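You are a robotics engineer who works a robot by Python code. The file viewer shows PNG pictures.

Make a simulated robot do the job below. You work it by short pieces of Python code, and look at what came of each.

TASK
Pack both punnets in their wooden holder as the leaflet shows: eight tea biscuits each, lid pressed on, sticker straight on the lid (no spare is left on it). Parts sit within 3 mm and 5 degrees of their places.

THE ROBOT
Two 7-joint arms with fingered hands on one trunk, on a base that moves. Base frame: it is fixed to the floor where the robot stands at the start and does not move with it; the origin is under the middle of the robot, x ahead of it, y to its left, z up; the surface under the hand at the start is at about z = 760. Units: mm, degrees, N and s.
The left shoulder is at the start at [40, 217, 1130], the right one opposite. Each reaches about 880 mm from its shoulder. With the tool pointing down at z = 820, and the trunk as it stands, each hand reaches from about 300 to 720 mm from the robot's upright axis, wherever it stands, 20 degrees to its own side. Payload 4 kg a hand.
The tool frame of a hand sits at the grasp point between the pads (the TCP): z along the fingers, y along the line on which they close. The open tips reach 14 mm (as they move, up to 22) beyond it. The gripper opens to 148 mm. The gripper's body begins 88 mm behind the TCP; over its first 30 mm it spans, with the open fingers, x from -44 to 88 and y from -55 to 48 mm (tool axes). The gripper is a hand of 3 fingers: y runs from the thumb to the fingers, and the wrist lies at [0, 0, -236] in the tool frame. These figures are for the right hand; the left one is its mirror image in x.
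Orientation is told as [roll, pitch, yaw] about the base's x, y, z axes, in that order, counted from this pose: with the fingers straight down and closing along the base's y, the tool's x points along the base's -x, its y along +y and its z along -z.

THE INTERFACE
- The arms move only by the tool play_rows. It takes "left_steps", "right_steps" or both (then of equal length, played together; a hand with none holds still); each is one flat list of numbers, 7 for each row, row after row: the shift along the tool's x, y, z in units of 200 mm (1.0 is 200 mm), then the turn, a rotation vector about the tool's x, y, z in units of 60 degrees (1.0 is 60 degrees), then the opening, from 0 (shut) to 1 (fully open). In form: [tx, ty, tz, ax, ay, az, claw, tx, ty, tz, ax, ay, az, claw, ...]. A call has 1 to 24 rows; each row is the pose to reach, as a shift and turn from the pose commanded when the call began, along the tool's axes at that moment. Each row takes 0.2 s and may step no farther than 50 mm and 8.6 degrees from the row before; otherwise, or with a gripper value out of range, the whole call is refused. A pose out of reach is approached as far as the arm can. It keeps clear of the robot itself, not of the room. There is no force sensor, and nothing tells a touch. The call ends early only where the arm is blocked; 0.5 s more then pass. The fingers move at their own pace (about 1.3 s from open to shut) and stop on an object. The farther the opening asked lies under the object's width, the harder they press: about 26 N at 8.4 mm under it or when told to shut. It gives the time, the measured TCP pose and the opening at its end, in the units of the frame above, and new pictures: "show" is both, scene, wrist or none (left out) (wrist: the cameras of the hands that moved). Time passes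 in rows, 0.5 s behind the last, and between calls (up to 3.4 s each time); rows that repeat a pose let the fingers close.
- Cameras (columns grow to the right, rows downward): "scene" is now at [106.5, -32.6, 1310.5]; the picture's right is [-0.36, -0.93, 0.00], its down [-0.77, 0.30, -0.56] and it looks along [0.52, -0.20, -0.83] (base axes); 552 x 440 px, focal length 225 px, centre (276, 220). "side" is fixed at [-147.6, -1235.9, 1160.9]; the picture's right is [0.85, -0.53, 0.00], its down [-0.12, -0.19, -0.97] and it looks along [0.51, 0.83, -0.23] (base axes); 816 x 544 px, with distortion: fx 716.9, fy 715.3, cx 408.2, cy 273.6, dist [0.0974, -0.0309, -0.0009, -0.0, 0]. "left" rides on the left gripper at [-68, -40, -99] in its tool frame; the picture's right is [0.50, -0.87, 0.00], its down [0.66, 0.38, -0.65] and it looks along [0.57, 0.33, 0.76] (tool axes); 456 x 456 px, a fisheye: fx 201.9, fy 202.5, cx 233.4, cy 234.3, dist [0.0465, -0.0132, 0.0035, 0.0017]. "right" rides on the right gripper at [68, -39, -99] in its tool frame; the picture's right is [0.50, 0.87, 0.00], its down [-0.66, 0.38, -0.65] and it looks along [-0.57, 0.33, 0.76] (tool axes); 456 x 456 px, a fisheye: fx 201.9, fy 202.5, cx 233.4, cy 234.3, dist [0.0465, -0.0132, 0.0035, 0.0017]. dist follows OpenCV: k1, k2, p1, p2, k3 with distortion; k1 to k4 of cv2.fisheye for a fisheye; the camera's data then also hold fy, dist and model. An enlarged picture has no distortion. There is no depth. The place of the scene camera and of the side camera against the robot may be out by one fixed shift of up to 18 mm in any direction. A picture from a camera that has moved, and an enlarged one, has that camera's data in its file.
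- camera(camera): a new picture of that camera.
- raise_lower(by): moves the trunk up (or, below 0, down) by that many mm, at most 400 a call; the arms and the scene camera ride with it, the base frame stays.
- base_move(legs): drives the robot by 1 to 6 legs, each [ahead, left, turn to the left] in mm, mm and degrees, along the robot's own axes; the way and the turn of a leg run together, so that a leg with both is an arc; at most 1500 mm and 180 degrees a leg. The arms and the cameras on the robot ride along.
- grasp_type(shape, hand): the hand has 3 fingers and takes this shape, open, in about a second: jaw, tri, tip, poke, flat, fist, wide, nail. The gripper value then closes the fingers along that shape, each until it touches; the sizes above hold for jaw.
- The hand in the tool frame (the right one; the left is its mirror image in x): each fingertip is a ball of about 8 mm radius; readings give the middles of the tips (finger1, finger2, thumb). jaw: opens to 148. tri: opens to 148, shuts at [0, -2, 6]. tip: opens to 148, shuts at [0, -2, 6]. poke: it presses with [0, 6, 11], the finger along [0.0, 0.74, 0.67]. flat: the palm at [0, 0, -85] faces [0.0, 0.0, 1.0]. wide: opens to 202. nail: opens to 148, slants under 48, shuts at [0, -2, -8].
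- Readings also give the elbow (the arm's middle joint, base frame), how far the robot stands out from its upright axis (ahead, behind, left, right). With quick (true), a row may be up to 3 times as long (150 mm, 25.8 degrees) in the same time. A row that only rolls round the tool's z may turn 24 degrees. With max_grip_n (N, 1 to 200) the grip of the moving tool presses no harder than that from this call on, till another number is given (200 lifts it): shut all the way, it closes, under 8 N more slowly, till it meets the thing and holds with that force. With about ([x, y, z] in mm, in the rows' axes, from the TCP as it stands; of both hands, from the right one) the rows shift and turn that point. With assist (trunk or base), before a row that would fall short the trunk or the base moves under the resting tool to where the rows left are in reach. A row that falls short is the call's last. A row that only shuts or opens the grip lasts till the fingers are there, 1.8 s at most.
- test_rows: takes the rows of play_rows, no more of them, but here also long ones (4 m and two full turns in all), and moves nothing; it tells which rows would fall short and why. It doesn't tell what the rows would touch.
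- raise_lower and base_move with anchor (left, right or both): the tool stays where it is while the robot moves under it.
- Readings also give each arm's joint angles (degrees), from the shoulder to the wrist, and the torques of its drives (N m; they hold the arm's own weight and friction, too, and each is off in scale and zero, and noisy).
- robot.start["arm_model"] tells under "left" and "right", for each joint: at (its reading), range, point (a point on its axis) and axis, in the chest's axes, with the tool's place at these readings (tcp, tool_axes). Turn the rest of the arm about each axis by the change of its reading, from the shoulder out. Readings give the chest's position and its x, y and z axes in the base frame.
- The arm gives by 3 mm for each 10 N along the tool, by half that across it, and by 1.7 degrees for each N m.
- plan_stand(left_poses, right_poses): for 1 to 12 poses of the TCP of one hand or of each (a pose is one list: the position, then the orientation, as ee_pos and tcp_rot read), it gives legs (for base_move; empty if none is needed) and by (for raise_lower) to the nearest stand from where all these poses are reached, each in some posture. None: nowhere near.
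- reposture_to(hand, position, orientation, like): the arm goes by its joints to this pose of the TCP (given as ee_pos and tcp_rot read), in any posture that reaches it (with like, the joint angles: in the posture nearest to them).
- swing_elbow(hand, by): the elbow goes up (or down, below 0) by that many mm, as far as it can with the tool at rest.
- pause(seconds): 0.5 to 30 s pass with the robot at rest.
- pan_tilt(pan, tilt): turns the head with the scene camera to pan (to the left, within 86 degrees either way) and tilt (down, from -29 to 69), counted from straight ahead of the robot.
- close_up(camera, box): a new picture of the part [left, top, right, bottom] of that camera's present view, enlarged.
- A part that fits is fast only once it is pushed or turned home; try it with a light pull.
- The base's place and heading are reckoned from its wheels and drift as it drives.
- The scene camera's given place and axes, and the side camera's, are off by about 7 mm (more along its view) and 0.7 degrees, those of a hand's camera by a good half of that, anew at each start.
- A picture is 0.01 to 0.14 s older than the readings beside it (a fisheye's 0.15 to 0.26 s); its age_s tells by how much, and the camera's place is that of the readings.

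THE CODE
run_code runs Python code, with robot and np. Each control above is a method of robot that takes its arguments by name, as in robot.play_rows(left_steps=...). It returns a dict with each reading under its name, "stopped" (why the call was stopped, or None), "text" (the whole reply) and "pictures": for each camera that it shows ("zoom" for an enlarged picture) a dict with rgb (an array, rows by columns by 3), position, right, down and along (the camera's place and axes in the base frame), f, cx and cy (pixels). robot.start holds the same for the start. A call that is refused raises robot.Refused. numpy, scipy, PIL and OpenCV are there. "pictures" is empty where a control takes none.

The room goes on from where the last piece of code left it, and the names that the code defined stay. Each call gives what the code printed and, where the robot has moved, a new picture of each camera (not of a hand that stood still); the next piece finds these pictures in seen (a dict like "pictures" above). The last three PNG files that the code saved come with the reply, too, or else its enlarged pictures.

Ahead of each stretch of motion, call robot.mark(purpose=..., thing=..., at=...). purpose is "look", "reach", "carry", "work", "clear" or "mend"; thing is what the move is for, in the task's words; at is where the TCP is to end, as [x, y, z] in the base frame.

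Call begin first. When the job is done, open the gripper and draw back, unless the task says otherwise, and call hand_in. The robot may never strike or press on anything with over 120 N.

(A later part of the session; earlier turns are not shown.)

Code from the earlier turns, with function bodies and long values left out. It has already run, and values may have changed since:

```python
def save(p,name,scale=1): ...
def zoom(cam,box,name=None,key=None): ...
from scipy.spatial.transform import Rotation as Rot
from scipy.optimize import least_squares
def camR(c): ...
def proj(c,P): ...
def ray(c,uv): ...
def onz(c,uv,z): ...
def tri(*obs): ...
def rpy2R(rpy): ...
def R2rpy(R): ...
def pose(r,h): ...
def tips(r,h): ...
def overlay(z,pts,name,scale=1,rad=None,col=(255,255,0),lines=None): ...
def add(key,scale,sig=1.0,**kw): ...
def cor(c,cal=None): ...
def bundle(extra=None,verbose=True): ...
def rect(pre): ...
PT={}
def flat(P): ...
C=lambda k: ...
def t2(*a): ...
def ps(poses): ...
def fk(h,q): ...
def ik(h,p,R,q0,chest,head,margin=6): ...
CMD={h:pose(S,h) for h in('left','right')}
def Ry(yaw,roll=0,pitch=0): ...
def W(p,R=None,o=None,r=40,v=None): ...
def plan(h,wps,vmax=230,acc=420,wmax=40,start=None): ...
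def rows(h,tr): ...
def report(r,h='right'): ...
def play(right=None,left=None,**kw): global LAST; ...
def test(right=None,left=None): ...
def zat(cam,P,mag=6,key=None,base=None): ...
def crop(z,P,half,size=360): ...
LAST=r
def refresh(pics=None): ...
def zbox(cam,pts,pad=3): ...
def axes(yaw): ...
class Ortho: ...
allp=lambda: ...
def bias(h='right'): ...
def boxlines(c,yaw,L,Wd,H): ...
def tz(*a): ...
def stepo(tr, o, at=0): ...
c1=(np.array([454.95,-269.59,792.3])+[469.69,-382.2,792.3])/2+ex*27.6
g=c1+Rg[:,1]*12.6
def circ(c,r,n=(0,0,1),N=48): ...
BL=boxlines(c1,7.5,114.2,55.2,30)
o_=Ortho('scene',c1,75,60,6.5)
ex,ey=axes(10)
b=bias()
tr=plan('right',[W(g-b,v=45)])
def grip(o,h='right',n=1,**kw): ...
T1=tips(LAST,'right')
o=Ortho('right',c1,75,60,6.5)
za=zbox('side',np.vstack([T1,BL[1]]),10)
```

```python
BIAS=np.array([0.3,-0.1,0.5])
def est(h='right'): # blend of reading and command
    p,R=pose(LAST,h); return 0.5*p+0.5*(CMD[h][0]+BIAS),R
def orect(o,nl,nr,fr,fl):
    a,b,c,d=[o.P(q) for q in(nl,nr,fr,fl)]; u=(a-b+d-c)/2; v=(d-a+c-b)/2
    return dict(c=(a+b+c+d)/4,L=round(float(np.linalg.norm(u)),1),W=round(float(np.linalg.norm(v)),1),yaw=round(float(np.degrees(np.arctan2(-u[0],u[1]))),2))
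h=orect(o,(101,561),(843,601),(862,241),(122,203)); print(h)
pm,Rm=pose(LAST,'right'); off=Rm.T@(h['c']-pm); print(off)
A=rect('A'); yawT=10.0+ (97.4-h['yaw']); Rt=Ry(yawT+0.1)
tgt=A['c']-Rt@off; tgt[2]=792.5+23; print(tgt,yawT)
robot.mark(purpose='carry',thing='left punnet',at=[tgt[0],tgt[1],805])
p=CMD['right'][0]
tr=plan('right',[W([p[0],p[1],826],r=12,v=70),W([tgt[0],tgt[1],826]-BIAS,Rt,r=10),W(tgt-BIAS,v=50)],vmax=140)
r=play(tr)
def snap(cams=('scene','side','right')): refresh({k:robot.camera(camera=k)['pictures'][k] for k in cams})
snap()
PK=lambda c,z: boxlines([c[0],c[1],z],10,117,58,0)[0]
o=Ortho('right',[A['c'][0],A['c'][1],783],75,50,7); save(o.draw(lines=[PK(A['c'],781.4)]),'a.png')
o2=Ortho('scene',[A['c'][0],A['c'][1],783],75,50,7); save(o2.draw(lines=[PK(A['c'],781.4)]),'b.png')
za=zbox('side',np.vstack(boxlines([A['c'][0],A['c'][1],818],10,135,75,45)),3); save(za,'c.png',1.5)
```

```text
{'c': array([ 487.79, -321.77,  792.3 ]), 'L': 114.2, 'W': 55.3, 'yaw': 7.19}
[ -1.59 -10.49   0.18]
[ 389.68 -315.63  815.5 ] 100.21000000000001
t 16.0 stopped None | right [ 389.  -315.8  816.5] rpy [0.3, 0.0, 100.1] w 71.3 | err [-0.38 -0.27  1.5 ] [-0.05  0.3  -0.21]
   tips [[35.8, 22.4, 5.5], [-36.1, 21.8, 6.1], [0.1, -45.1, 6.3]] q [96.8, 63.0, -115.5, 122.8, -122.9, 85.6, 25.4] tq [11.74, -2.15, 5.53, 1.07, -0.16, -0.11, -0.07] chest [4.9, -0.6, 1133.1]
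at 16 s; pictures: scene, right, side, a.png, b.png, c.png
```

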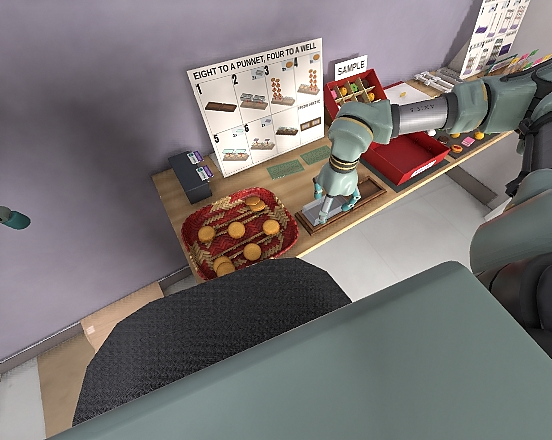

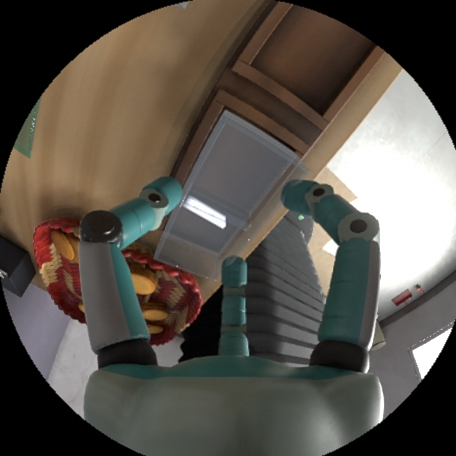

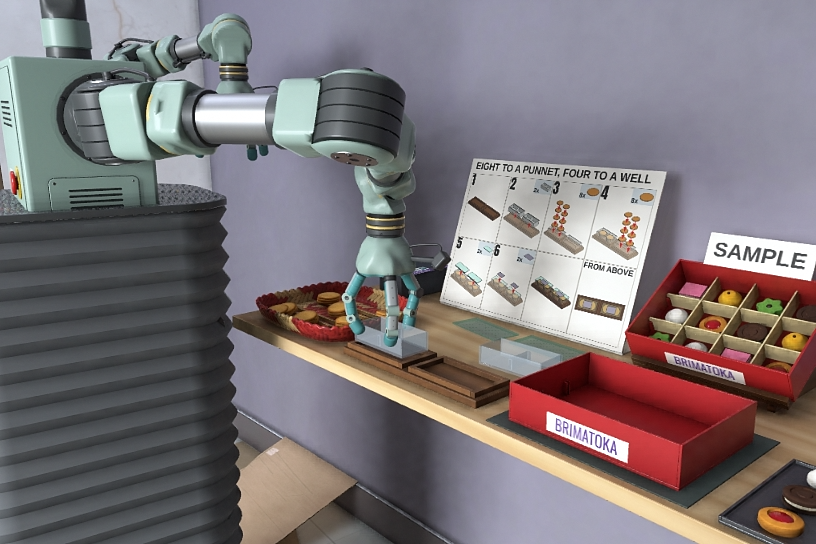

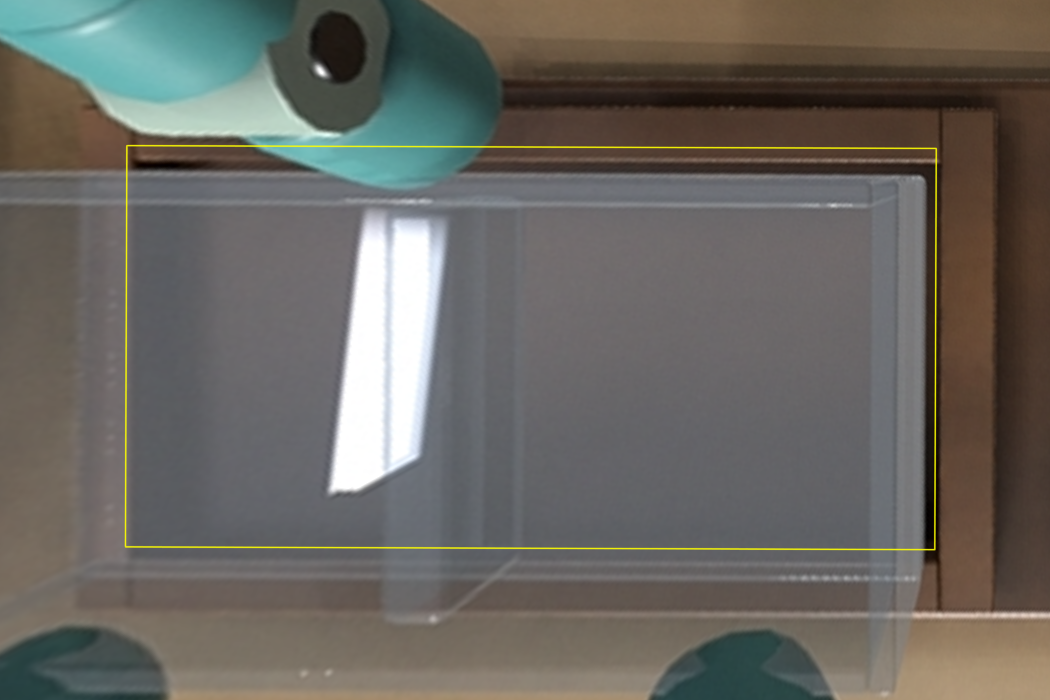

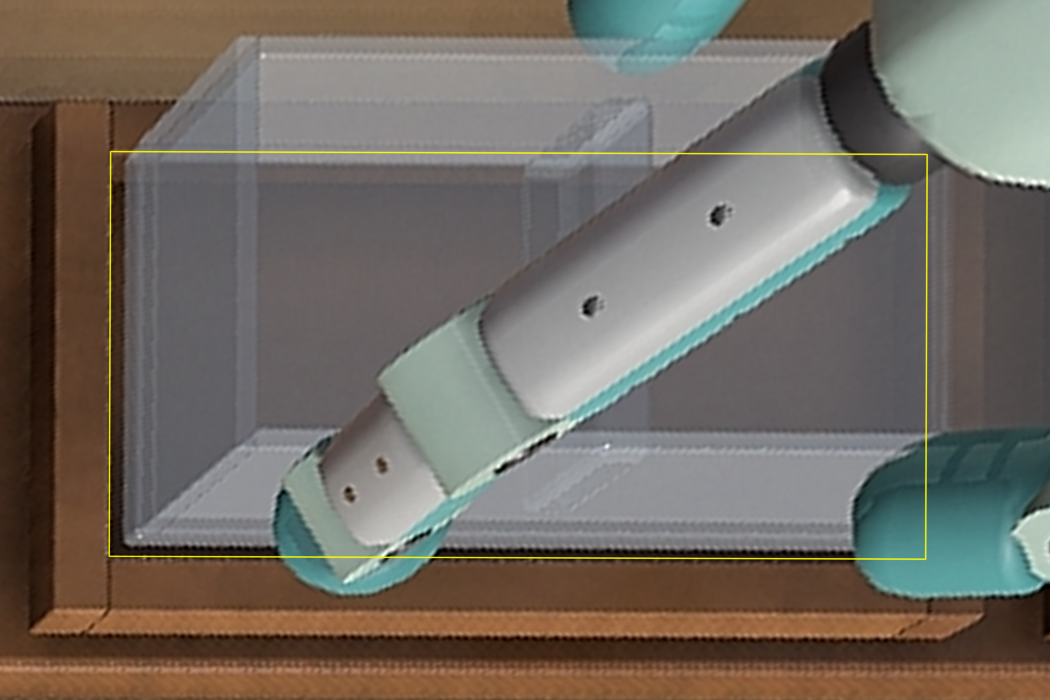

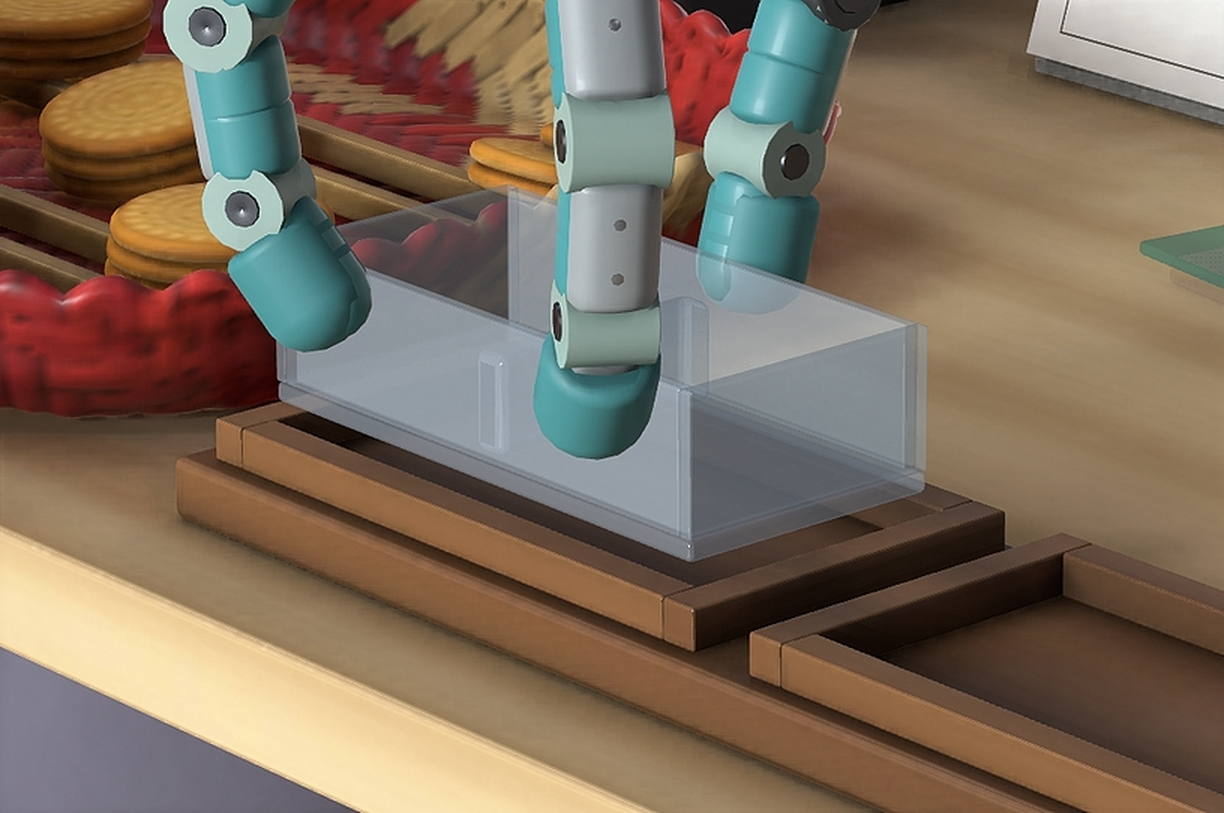

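```python
def frame(c,yaw,roll=0,pitch=0):
    return np.array(c,float),Rot.from_euler('xyz',[roll,pitch,yaw],degrees=True).as_matrix()
def corner(name,L,Wd,z=0): return np.array([(-1 if name[0]=='n' else 1)*Wd/2,(1 if name[1]=='l' else -1)*L/2,z])
def relfit(views,x0,L=114.2,Wd=55.2,H=30,tiltsd=0.7):
    # views: (camera, {ref name:uv}, {corner:uv}); corners 'tnl','bfr',...
    def f(x):
        c,R=frame(x[:3],*x[3:]); r=[]
        for cam,ref,ob in views:
            d=np.mean([uv-proj(cam,PT[n])[0] for n,uv in ref.items()],0) if ref else 0
            s=((c-cam['position'])@cam['along'])/cam['f']/0.3
            for n,uv in ob.items(): r+=list((proj(cam,c+R@corner(n[1:],L,Wd,0 if n[0]=='t' else -H))[0]+d-uv)*s)
        return np.array(r+[x[4]/tiltsd,x[5]/tiltsd])
    s=least_squares(f,x0); print('fit',s.x,'rms mm',round(0.3*np.sqrt(np.mean(s.fun**2)),2)); return s.x
U=lambda o,**k:{n:o.uv(v) for n,v in k.items()}
V=lambda s,**k:{n:np.array(v)/s for n,v in k.items()}
x=relfit([(o.cam,U(o,Afr=(995,110),Anr=(992,613),Anl=(78,609)),U(o,bfr=(925,176),bnr=(921,580),bnl=(80,578))),
 (o2.cam,U(o2,Afl=(56,101),Anl=(53,609),Anr=(985,613)),U(o2,bnl=(125,546),tfl=(240,37))),
 (cor(za),V(1.5,Anl=(216,421),Anr=(695,611),Afr=(1005,512)),V(1.5,bnl=(279,400),bnr=(692,561),bfr=(925,488),tfr=(928,327),tfl=(513,186),tnr=(691,391)))],[400,-312,816,10,0,0])
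c,R=frame(x[:3],*x[3:]); bot=c+R@[0,0,-30]; ex,ey=axes(10); d=bot-A['c']; print(d@ex,d@ey,d[2])
```

```text
fit [ 398.82 -311.74  815.67    9.85   -0.02    0.72] rms mm 0.47
-1.170770634996697 0.5959579551053766 4.285470271827307
at 16 s; pictures: none, as the robot has not moved
```

```python
p,R=CMD['right']; q=p+1.3*ex-0.55*ey; R2=Rot.from_euler('z',0.15,degrees=True).as_matrix()@R
r=play([(q-[0,0,0.5],R2,74),(q-[0,0,2.5],R2,74),(q-[0,0,6],R2,74),(q-[0,0,9],R2,74),(q-[0,0,10.8],R2,74)])
snap(); za=zbox('side',np.vstack(boxlines([A['c'][0],A['c'][1],818],10,135,75,45)),3); save(za,'c.png',1.5)
o=Ortho('right',[A['c'][0],A['c'][1],781.4],75,50,7); save(o.rgb,'a.png')
```

```text
t 17.3 stopped None | right [ 389.9 -315.4  804.3] rpy [0.3, -0.1, 100.2] w 71.3 | err [-0.86  0.45  0.1 ] [ 0.04  0.31 -0.26]
   tips [[35.8, 22.4, 5.5], [-36.1, 21.8, 6.1], [0.1, -45.1, 6.3]] q [95.2, 62.5, -115.7, 121.9, -123.7, 84.2, 25.8] tq [11.66, -0.77, 5.38, 0.76, -0.19, -0.13, -0.12] chest [4.8, -0.5, 1133.1]
at 17 s; pictures: scene, right, side, c.png, a.png
```

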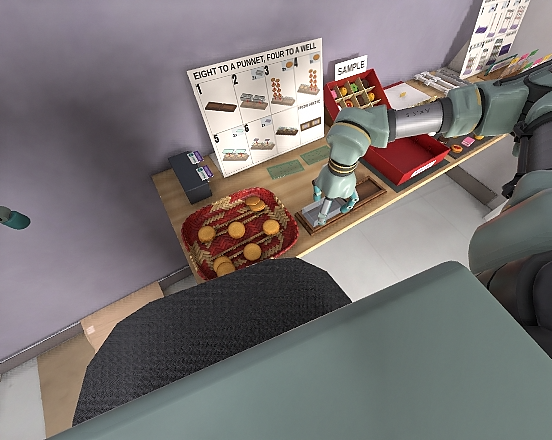

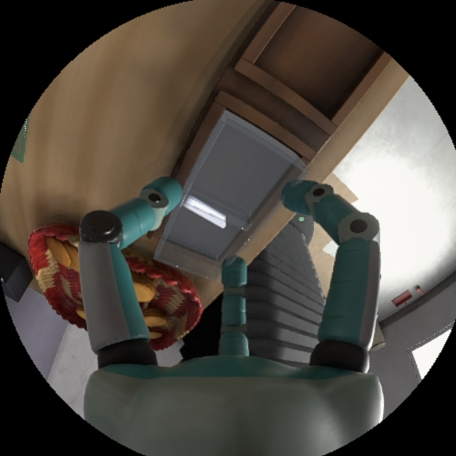

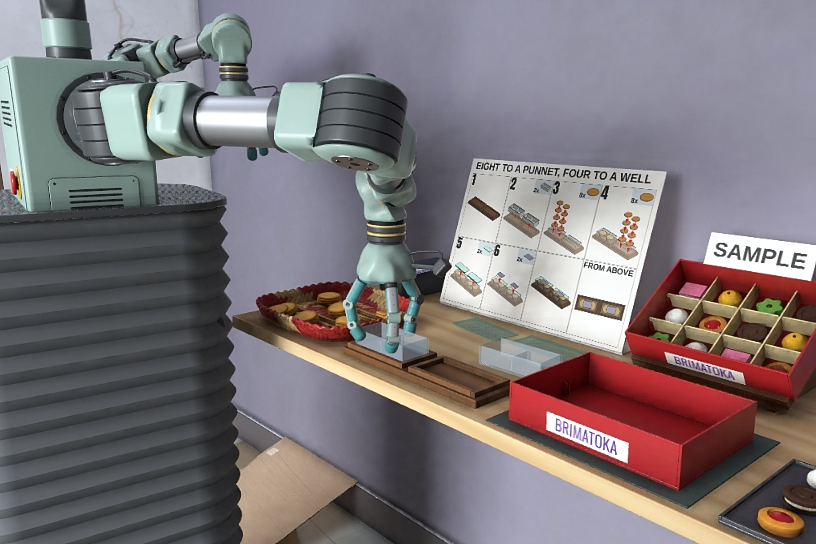

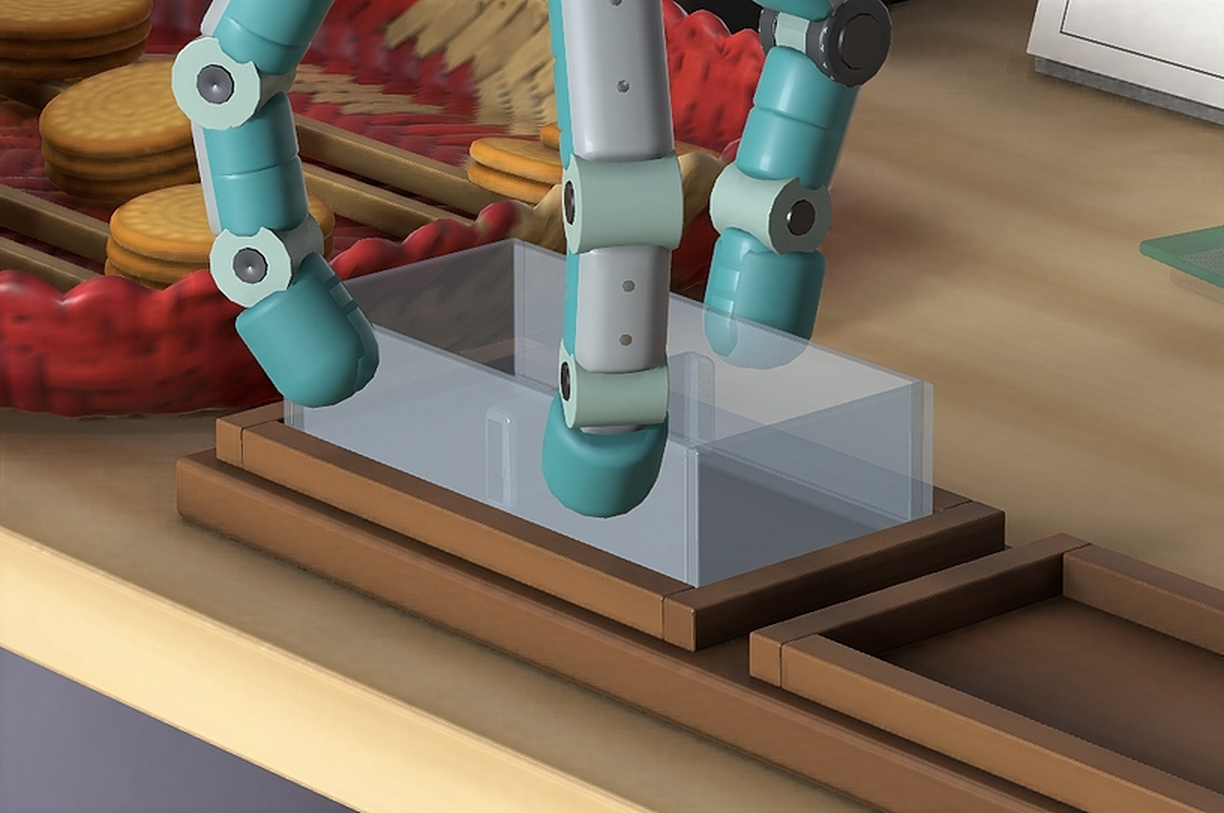

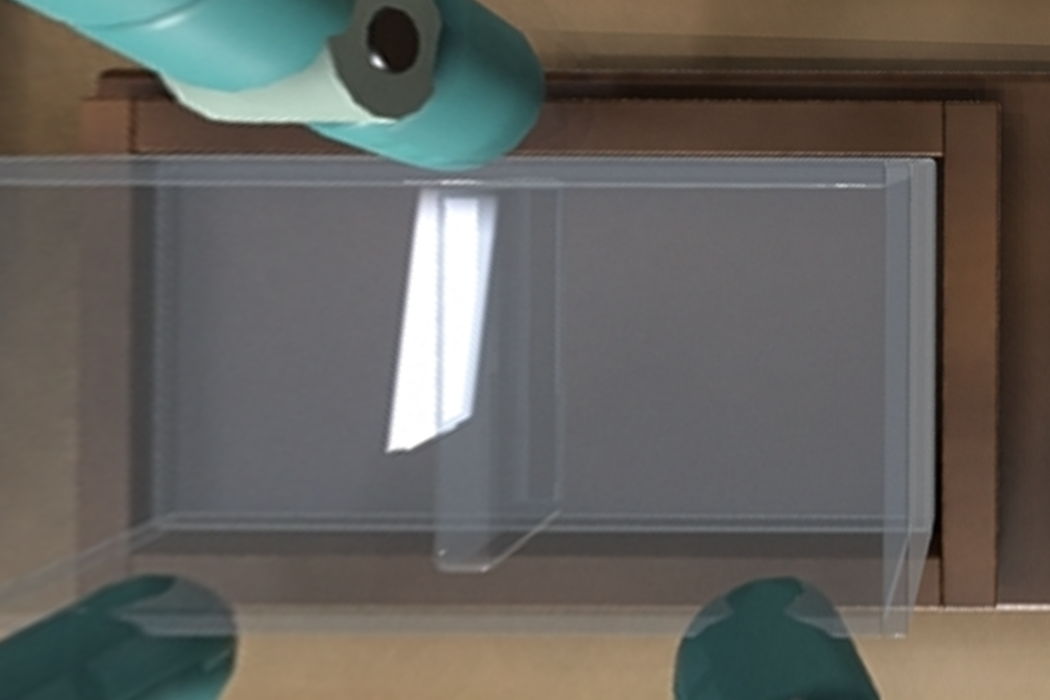

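```python
p,R=CMD['right']
robot.mark(purpose='clear',thing='left punnet',at=[p[0],p[1],836])
r=play([(p-[0,0,1],R,74),(p-[0,0,1],R,96)])
p2=rect('P2'); Rg=Ry(103.3); g=p2['c']+Rg[:,1]*11.5; g[2]=790
robot.mark(purpose='reach',thing='right punnet',at=g.tolist())
tr=plan('right',[W([p[0],p[1],842],r=20,v=90),W([g[0],g[1],842]-BIAS,Rg,r=18),W([g[0],g[1],820]-BIAS)],vmax=170)
r=play(tr); snap()
T1=tips(LAST,'right'); BL=boxlines(p2['c'],13.3,114.2,55.2,30)
o=Ortho('right',p2['c'],75,55,6.5); save(o.draw(lines=[BL[0]]+[circ([t[0],t[1],792.3],10) for t in T1]),'a.png')
o2=Ortho('scene',[A['c'][0],A['c'][1],804.1],75,50,7); save(o2.draw(lines=[boxlines([A['c'][0],A['c'][1],804.1],10,114.2,55.2,0)[0]]),'b.png')
```

```text
t 18.6 stopped None | right [ 389.2 -315.9  802.5] rpy [0.3, -0.1, 100.2] w 96.0 | err [-1.56 -0.05 -0.7 ] [ 0.04  0.31 -0.26]
   tips [[47.5, 27.7, 5.6], [-48.7, 27.5, 5.4], [-0.1, -55.5, 6.1]] q [95.0, 62.5, -115.7, 121.9, -123.8, 84.1, 26.0] tq [12.64, -0.72, 5.43, 1.04, -0.08, -0.03, -0.11] chest [4.7, -0.5, 1133.1]
t 21.4 stopped None | right [ 533.5 -455.   819.4] rpy [0.1, -0.1, 103.3] w 96.4 | err [ 0.55 -0.39 -0.1 ] [0.07 0.12 0.  ]
   tips [[47.5, 27.7, 5.6], [-48.7, 27.5, 5.4], [-0.1, -55.5, 6.1]] q [95.8, 56.0, -115.0, 75.1, -105.8, 84.5, -20.7] tq [15.35, -2.16, 5.78, -0.93, -0.19, -0.14, -0.06] chest [5.9, -0.0, 1132.5]
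at 21 s; pictures: scene, right, side, a.png, b.png
```

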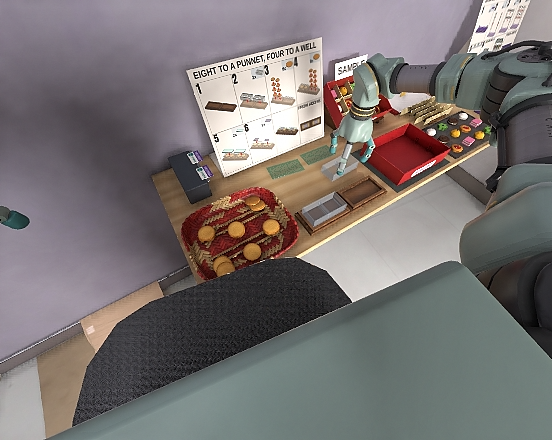

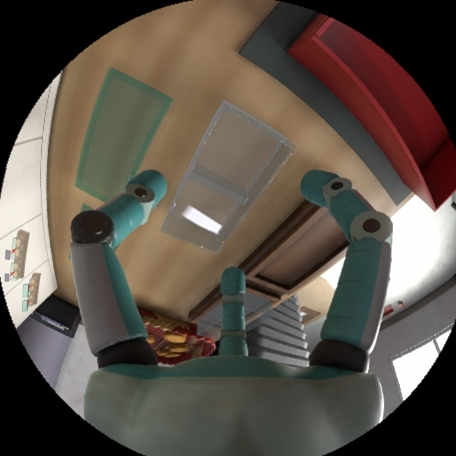

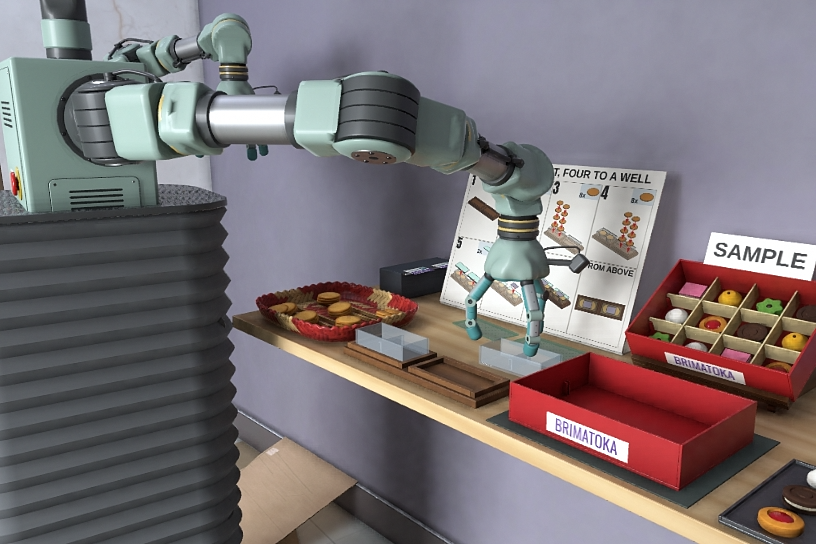

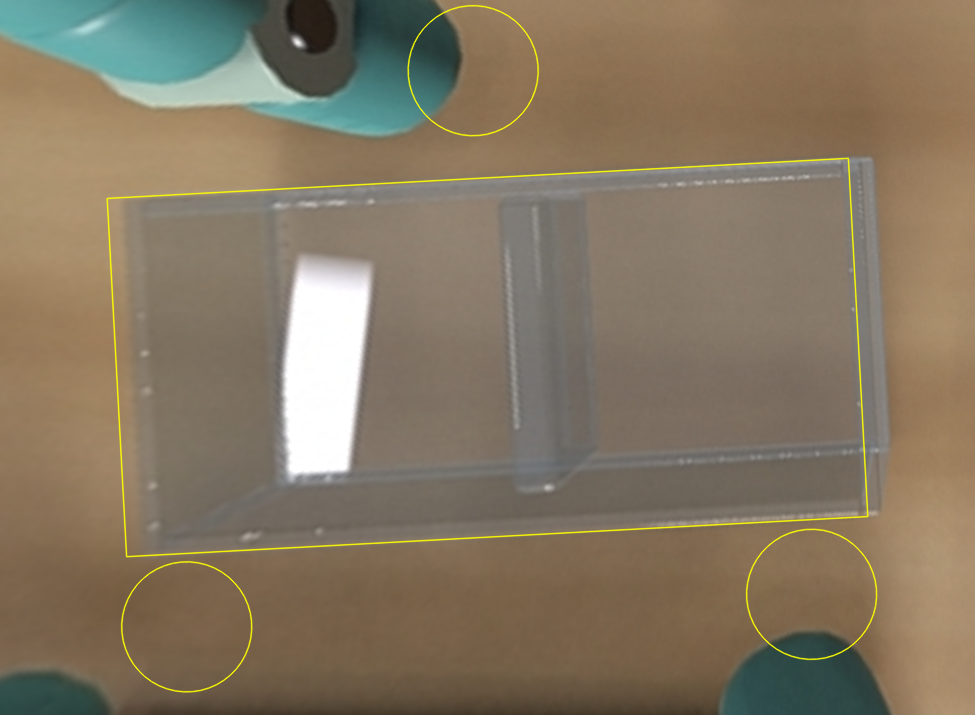

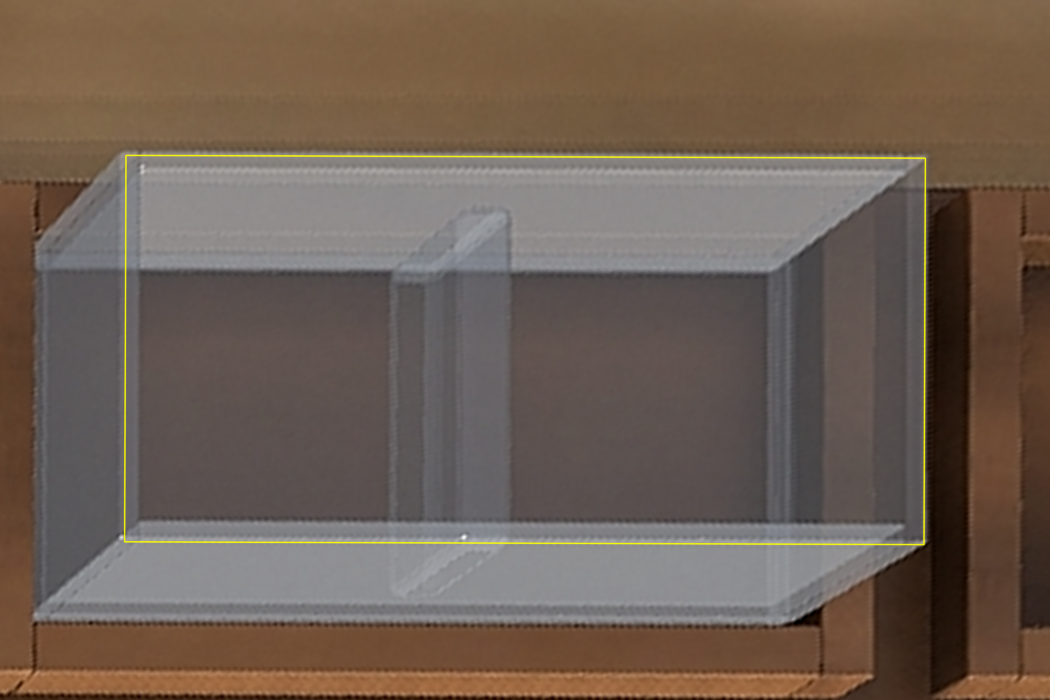

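```python
exg,eyg=axes(13.3); g2=g-1.0*exg-1.6*eyg
tr=plan('right',[W(g2-BIAS,v=55)]); r=play(tr)
r=grip(74,max_grip_n=12); snap()
o=Ortho('right',p2['c'],75,55,6.5); save(o.draw(lines=[BL[0]]),'a.png')
```

```text
t 22.6 stopped None | right [ 533.  -456.7  790.3] rpy [0.1, 0.0, 103.3] w 96.4 | err [ 0.66 -0.31  0.8 ] [-0.02  0.1  -0.  ]
   tips [[47.5, 27.7, 5.6], [-48.7, 27.5, 5.4], [-0.1, -55.5, 6.1]] q [91.6, 55.3, -114.2, 73.4, -105.2, 80.8, -20.0] tq [15.31, 0.01, 5.62, -0.33, -0.12, -0.13, -0.05] chest [6.0, -0.0, 1132.5]
t 24.3 stopped None | right [ 532.7 -456.9  790.3] rpy [0.1, 0.0, 103.2] w 68.5 | err [ 0.36 -0.51  0.8 ] [-0.02  0.1  -0.1 ]
   tips [[33.2, 20.7, 6.1], [-33.3, 21.3, 6.5], [-0.2, -46.3, 6.2]] q [91.6, 55.4, -114.2, 73.4, -105.3, 80.7, -19.9] tq [15.94, -0.48, 5.43, -0.29, -0.09, -0.04, -0.11] chest [5.9, -0.0, 1132.5]
at 24 s; pictures: scene, right, side, a.png
```

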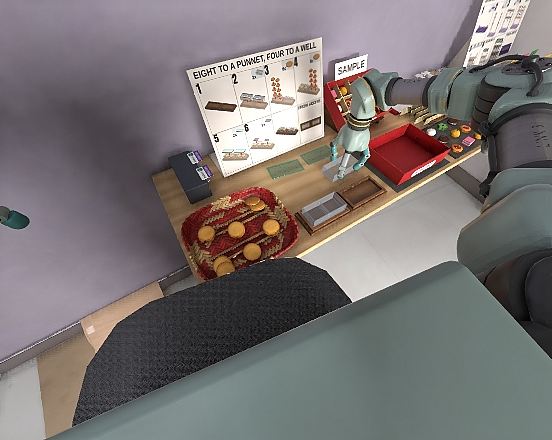

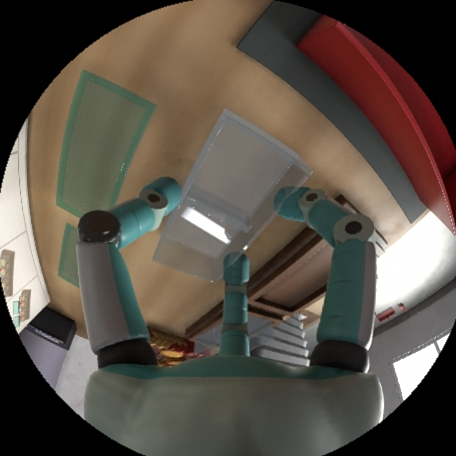

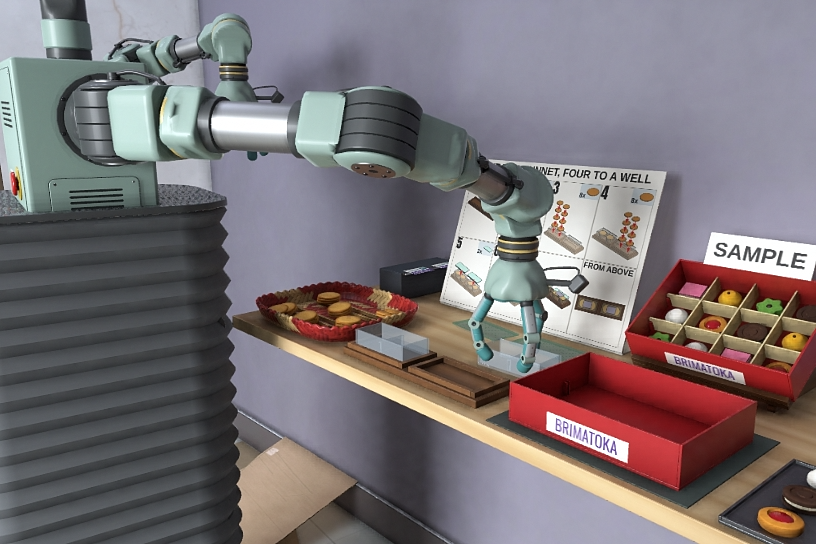

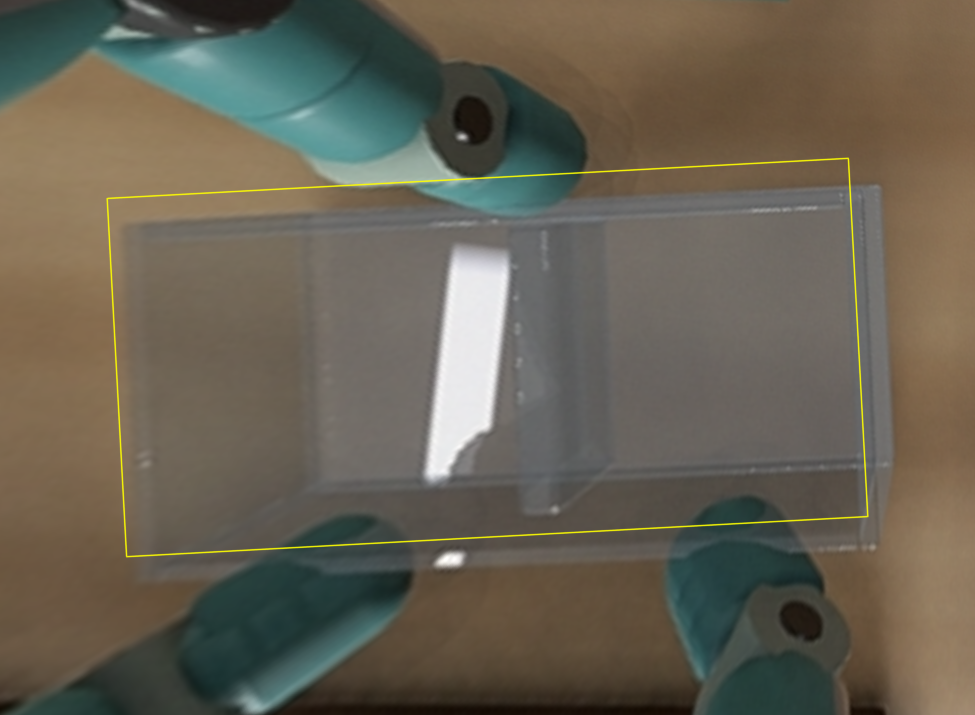

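```python
h=orect(o,(139,583),(878,550),(860,186),(122,225)); print(h)
pm,Rm=pose(LAST,'right'); off=Rm.T@(h['c']-pm); print(off)
B=rect('B'); yawT=10.0+(103.25-h['yaw']); Rt=Ry(yawT+0.1)
tgt=B['c']-Rt@off+1.0*ex-0.5*ey; tgt[2]=790+22.5; print(tgt,yawT)
robot.mark(purpose='carry',thing='right punnet',at=[tgt[0],tgt[1],802])
p=CMD['right'][0]
tr=plan('right',[W([p[0],p[1],824],r=12,v=70),W([tgt[0],tgt[1],824]-BIAS,Rt,r=10),W(tgt-BIAS,v=50)],vmax=140)
r=play(tr); snap()
o=Ortho('right',[B['c'][0],B['c'][1],783],75,50,7); save(o.rgb,'a.png')
o2=Ortho('scene',[B['c'][0],B['c'][1],783],75,50,7); save(o2.rgb,'b.png')
za=zbox('side',np.vstack(boxlines([B['c'][0],B['c'][1],818],10,135,75,45)),3); save(za,'c.png',1.5)
```

```text
{'c': array([ 540.46, -454.69,  792.21]), 'L': 113.8, 'W': 55.6, 'yaw': 12.99}
[-0.38 -8.06 -1.93]
[ 418.19 -459.19  812.5 ] 100.26
t 26.7 stopped None | right [ 417.2 -459.9  812.5] rpy [0.1, 0.2, 100.3] w 73.2 | err [-0.69 -0.81  0.5 ] [-0.21  0.06 -0.06]
   tips [[37.1, 21.5, 6.2], [-37.0, 22.5, 6.4], [-0.2, -46.3, 6.2]] q [101.6, 73.4, -120.2, 102.8, -115.4, 83.7, -5.7] tq [10.69, -3.72, 6.16, 0.15, -0.03, -0.11, -0.04] chest [5.0, -0.5, 1130.8]
at 27 s; pictures: scene, right, side, a.png, b.png, c.png
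```

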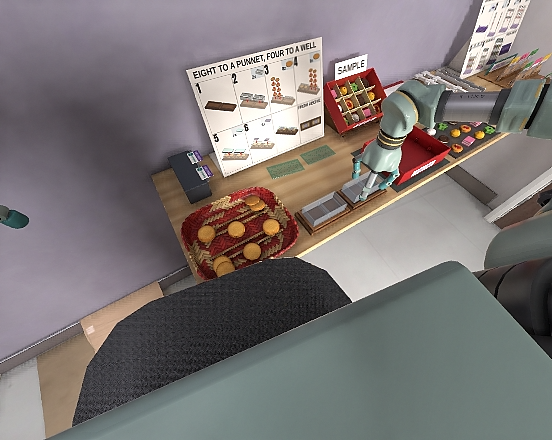

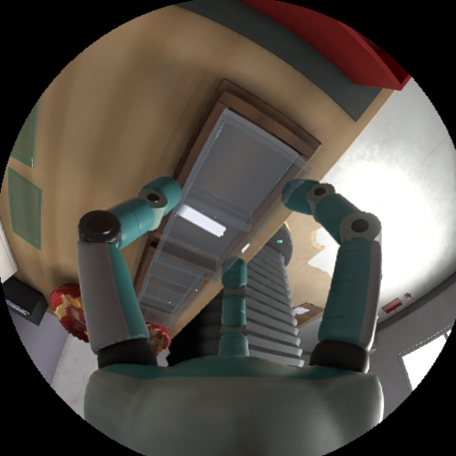

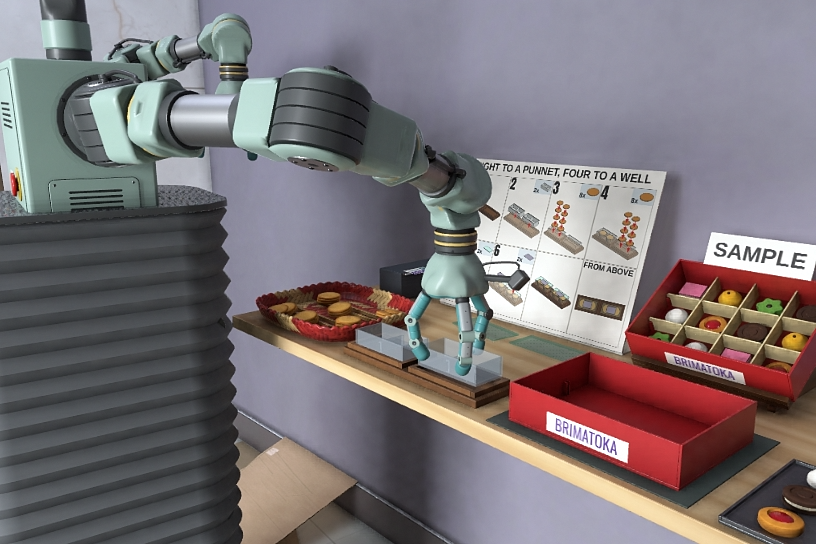

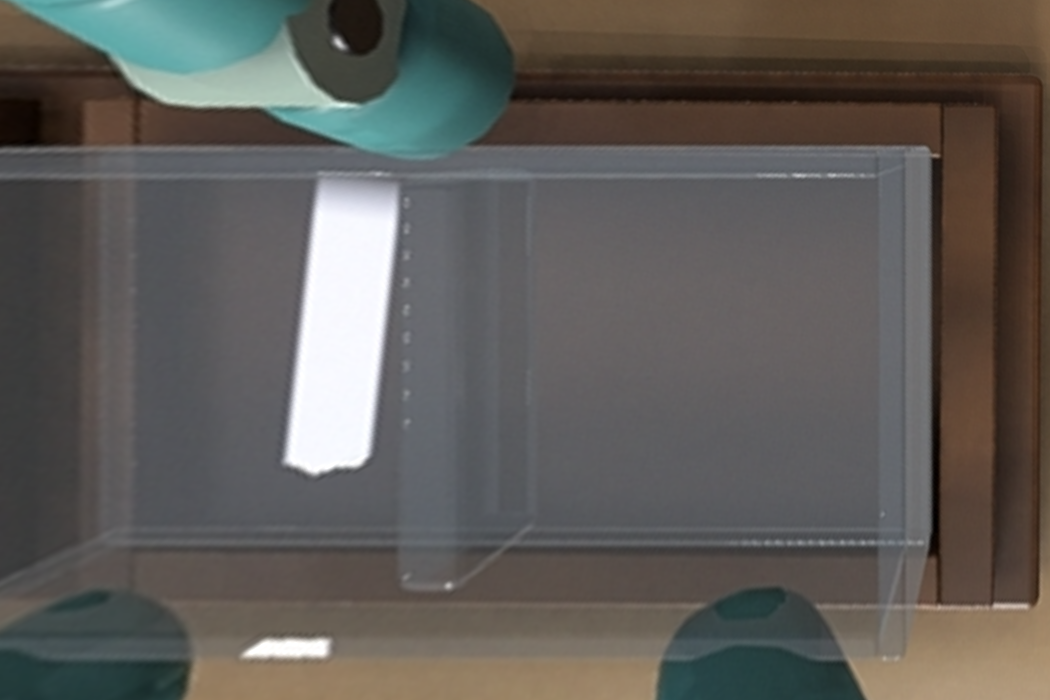

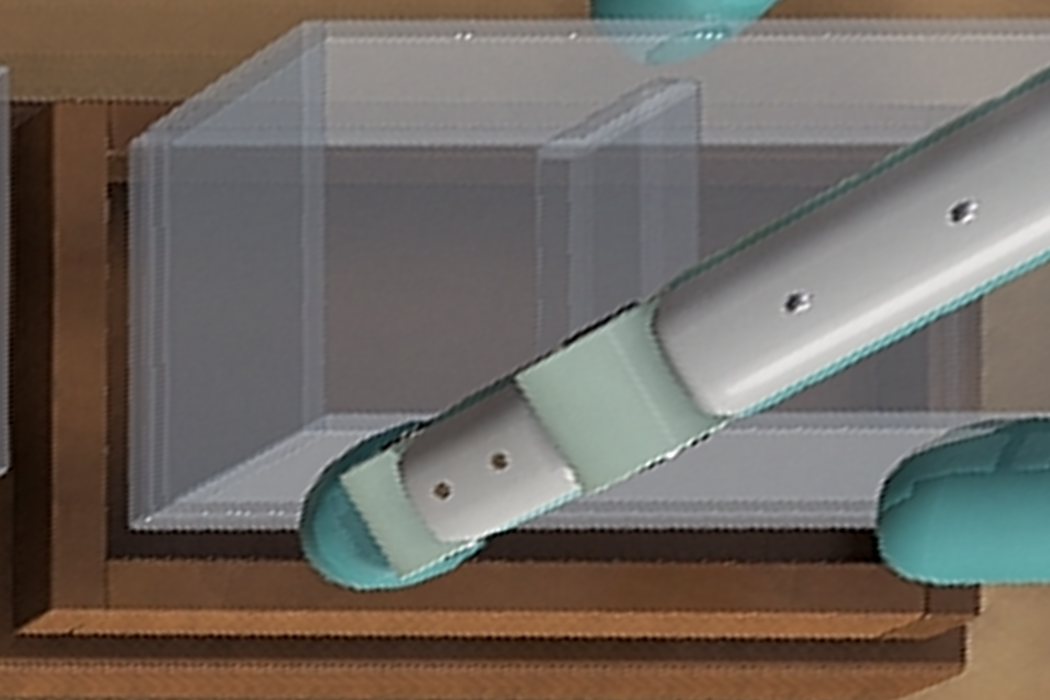

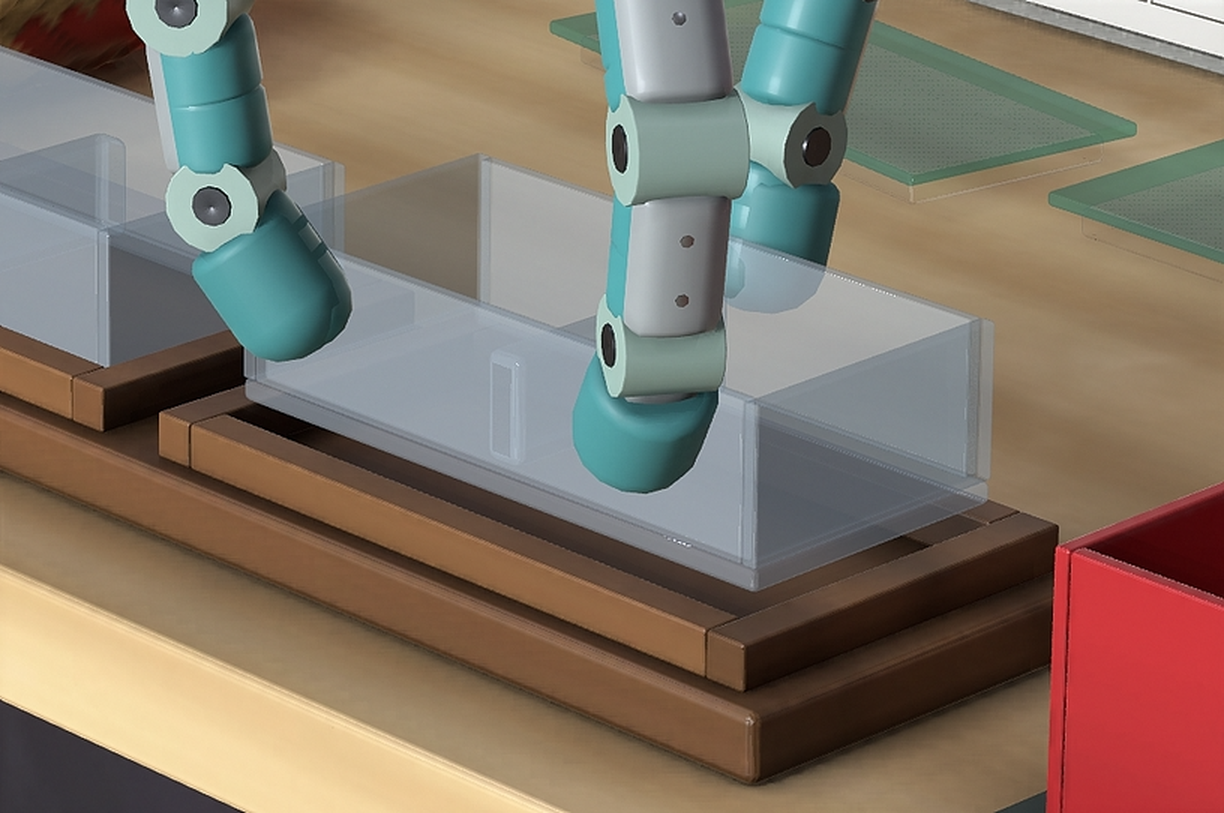

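```python
x=relfit([(o.cam,U(o,Bfr=(997,105),Bnr=(993,607),Bfl=(83,100)),U(o,bfr=(931,147),bnr=(928,546),bnl=(100,543))),
 (o2.cam,U(o2,Bfl=(53,101),Bnl=(50,609),Bnr=(982,614)),U(o2,bnl=(131,530),tfl=(304,21))),
 (cor(za),V(1.5,Bnl=(159,415),Bnr=(745,645),Bfr=(1058,525)),V(1.5,bnl=(246,398),bnr=(756,592),bfr=(988,498),tfr=(994,321),tfl=(482,154),tnr=(756,400)))],[425,-457,816,10,0,0])
o.add(2.5,Bfr=(997,105),Bnr=(993,607),Bfl=(83,100))
c,R=frame(x[:3],*x[3:]); bot=c+R@[0,0,-30]; d=bot-B['c']; print(d@ex,d@ey,d[2])
if abs(d@ex)<4 and abs(d@ey)<3:
    p,R=CMD['right']; q=p-(d@ex+0.1)*ex-(d@ey)*ey; R2=Rot.from_euler('z',10-x[3],degrees=True).as_matrix()@R; dz=d[2]+7.1
    r=play([(q-[0,0,k],R2,74) for k in(0.3,1.8,5,8.5,dz)])
    snap(); za=zbox('side',np.vstack(boxlines([B['c'][0],B['c'][1],818],10,135,75,45)),3); save(za,'c.png',1.5)
    o=Ortho('right',[B['c'][0],B['c'][1],781.4],75,50,7); save(o.rgb,'a.png')
```

```text
fit [ 427.25 -456.52  814.43   10.24   -0.25    0.41] rms mm 0.52
2.120969125642018 -0.005456099733413634 3.1461062135084603
t 28.2 stopped None | right [ 414.9 -459.6  802.1] rpy [0.1, 0.2, 100.3] w 73.6 | err [-0.8  -0.13  0.35] [-0.21  0.06  0.18]
   tips [[37.5, 22.2, 6.1], [-37.5, 23.2, 6.3], [-0.2, -46.3, 6.2]] q [100.0, 73.3, -120.2, 102.8, -115.5, 82.0, -4.7] tq [10.16, -3.35, 5.51, 0.32, -0.16, -0.13, -0.05] chest [4.9, -0.5, 1130.7]
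at 28 s; pictures: scene, right, side, c.png, a.png
```

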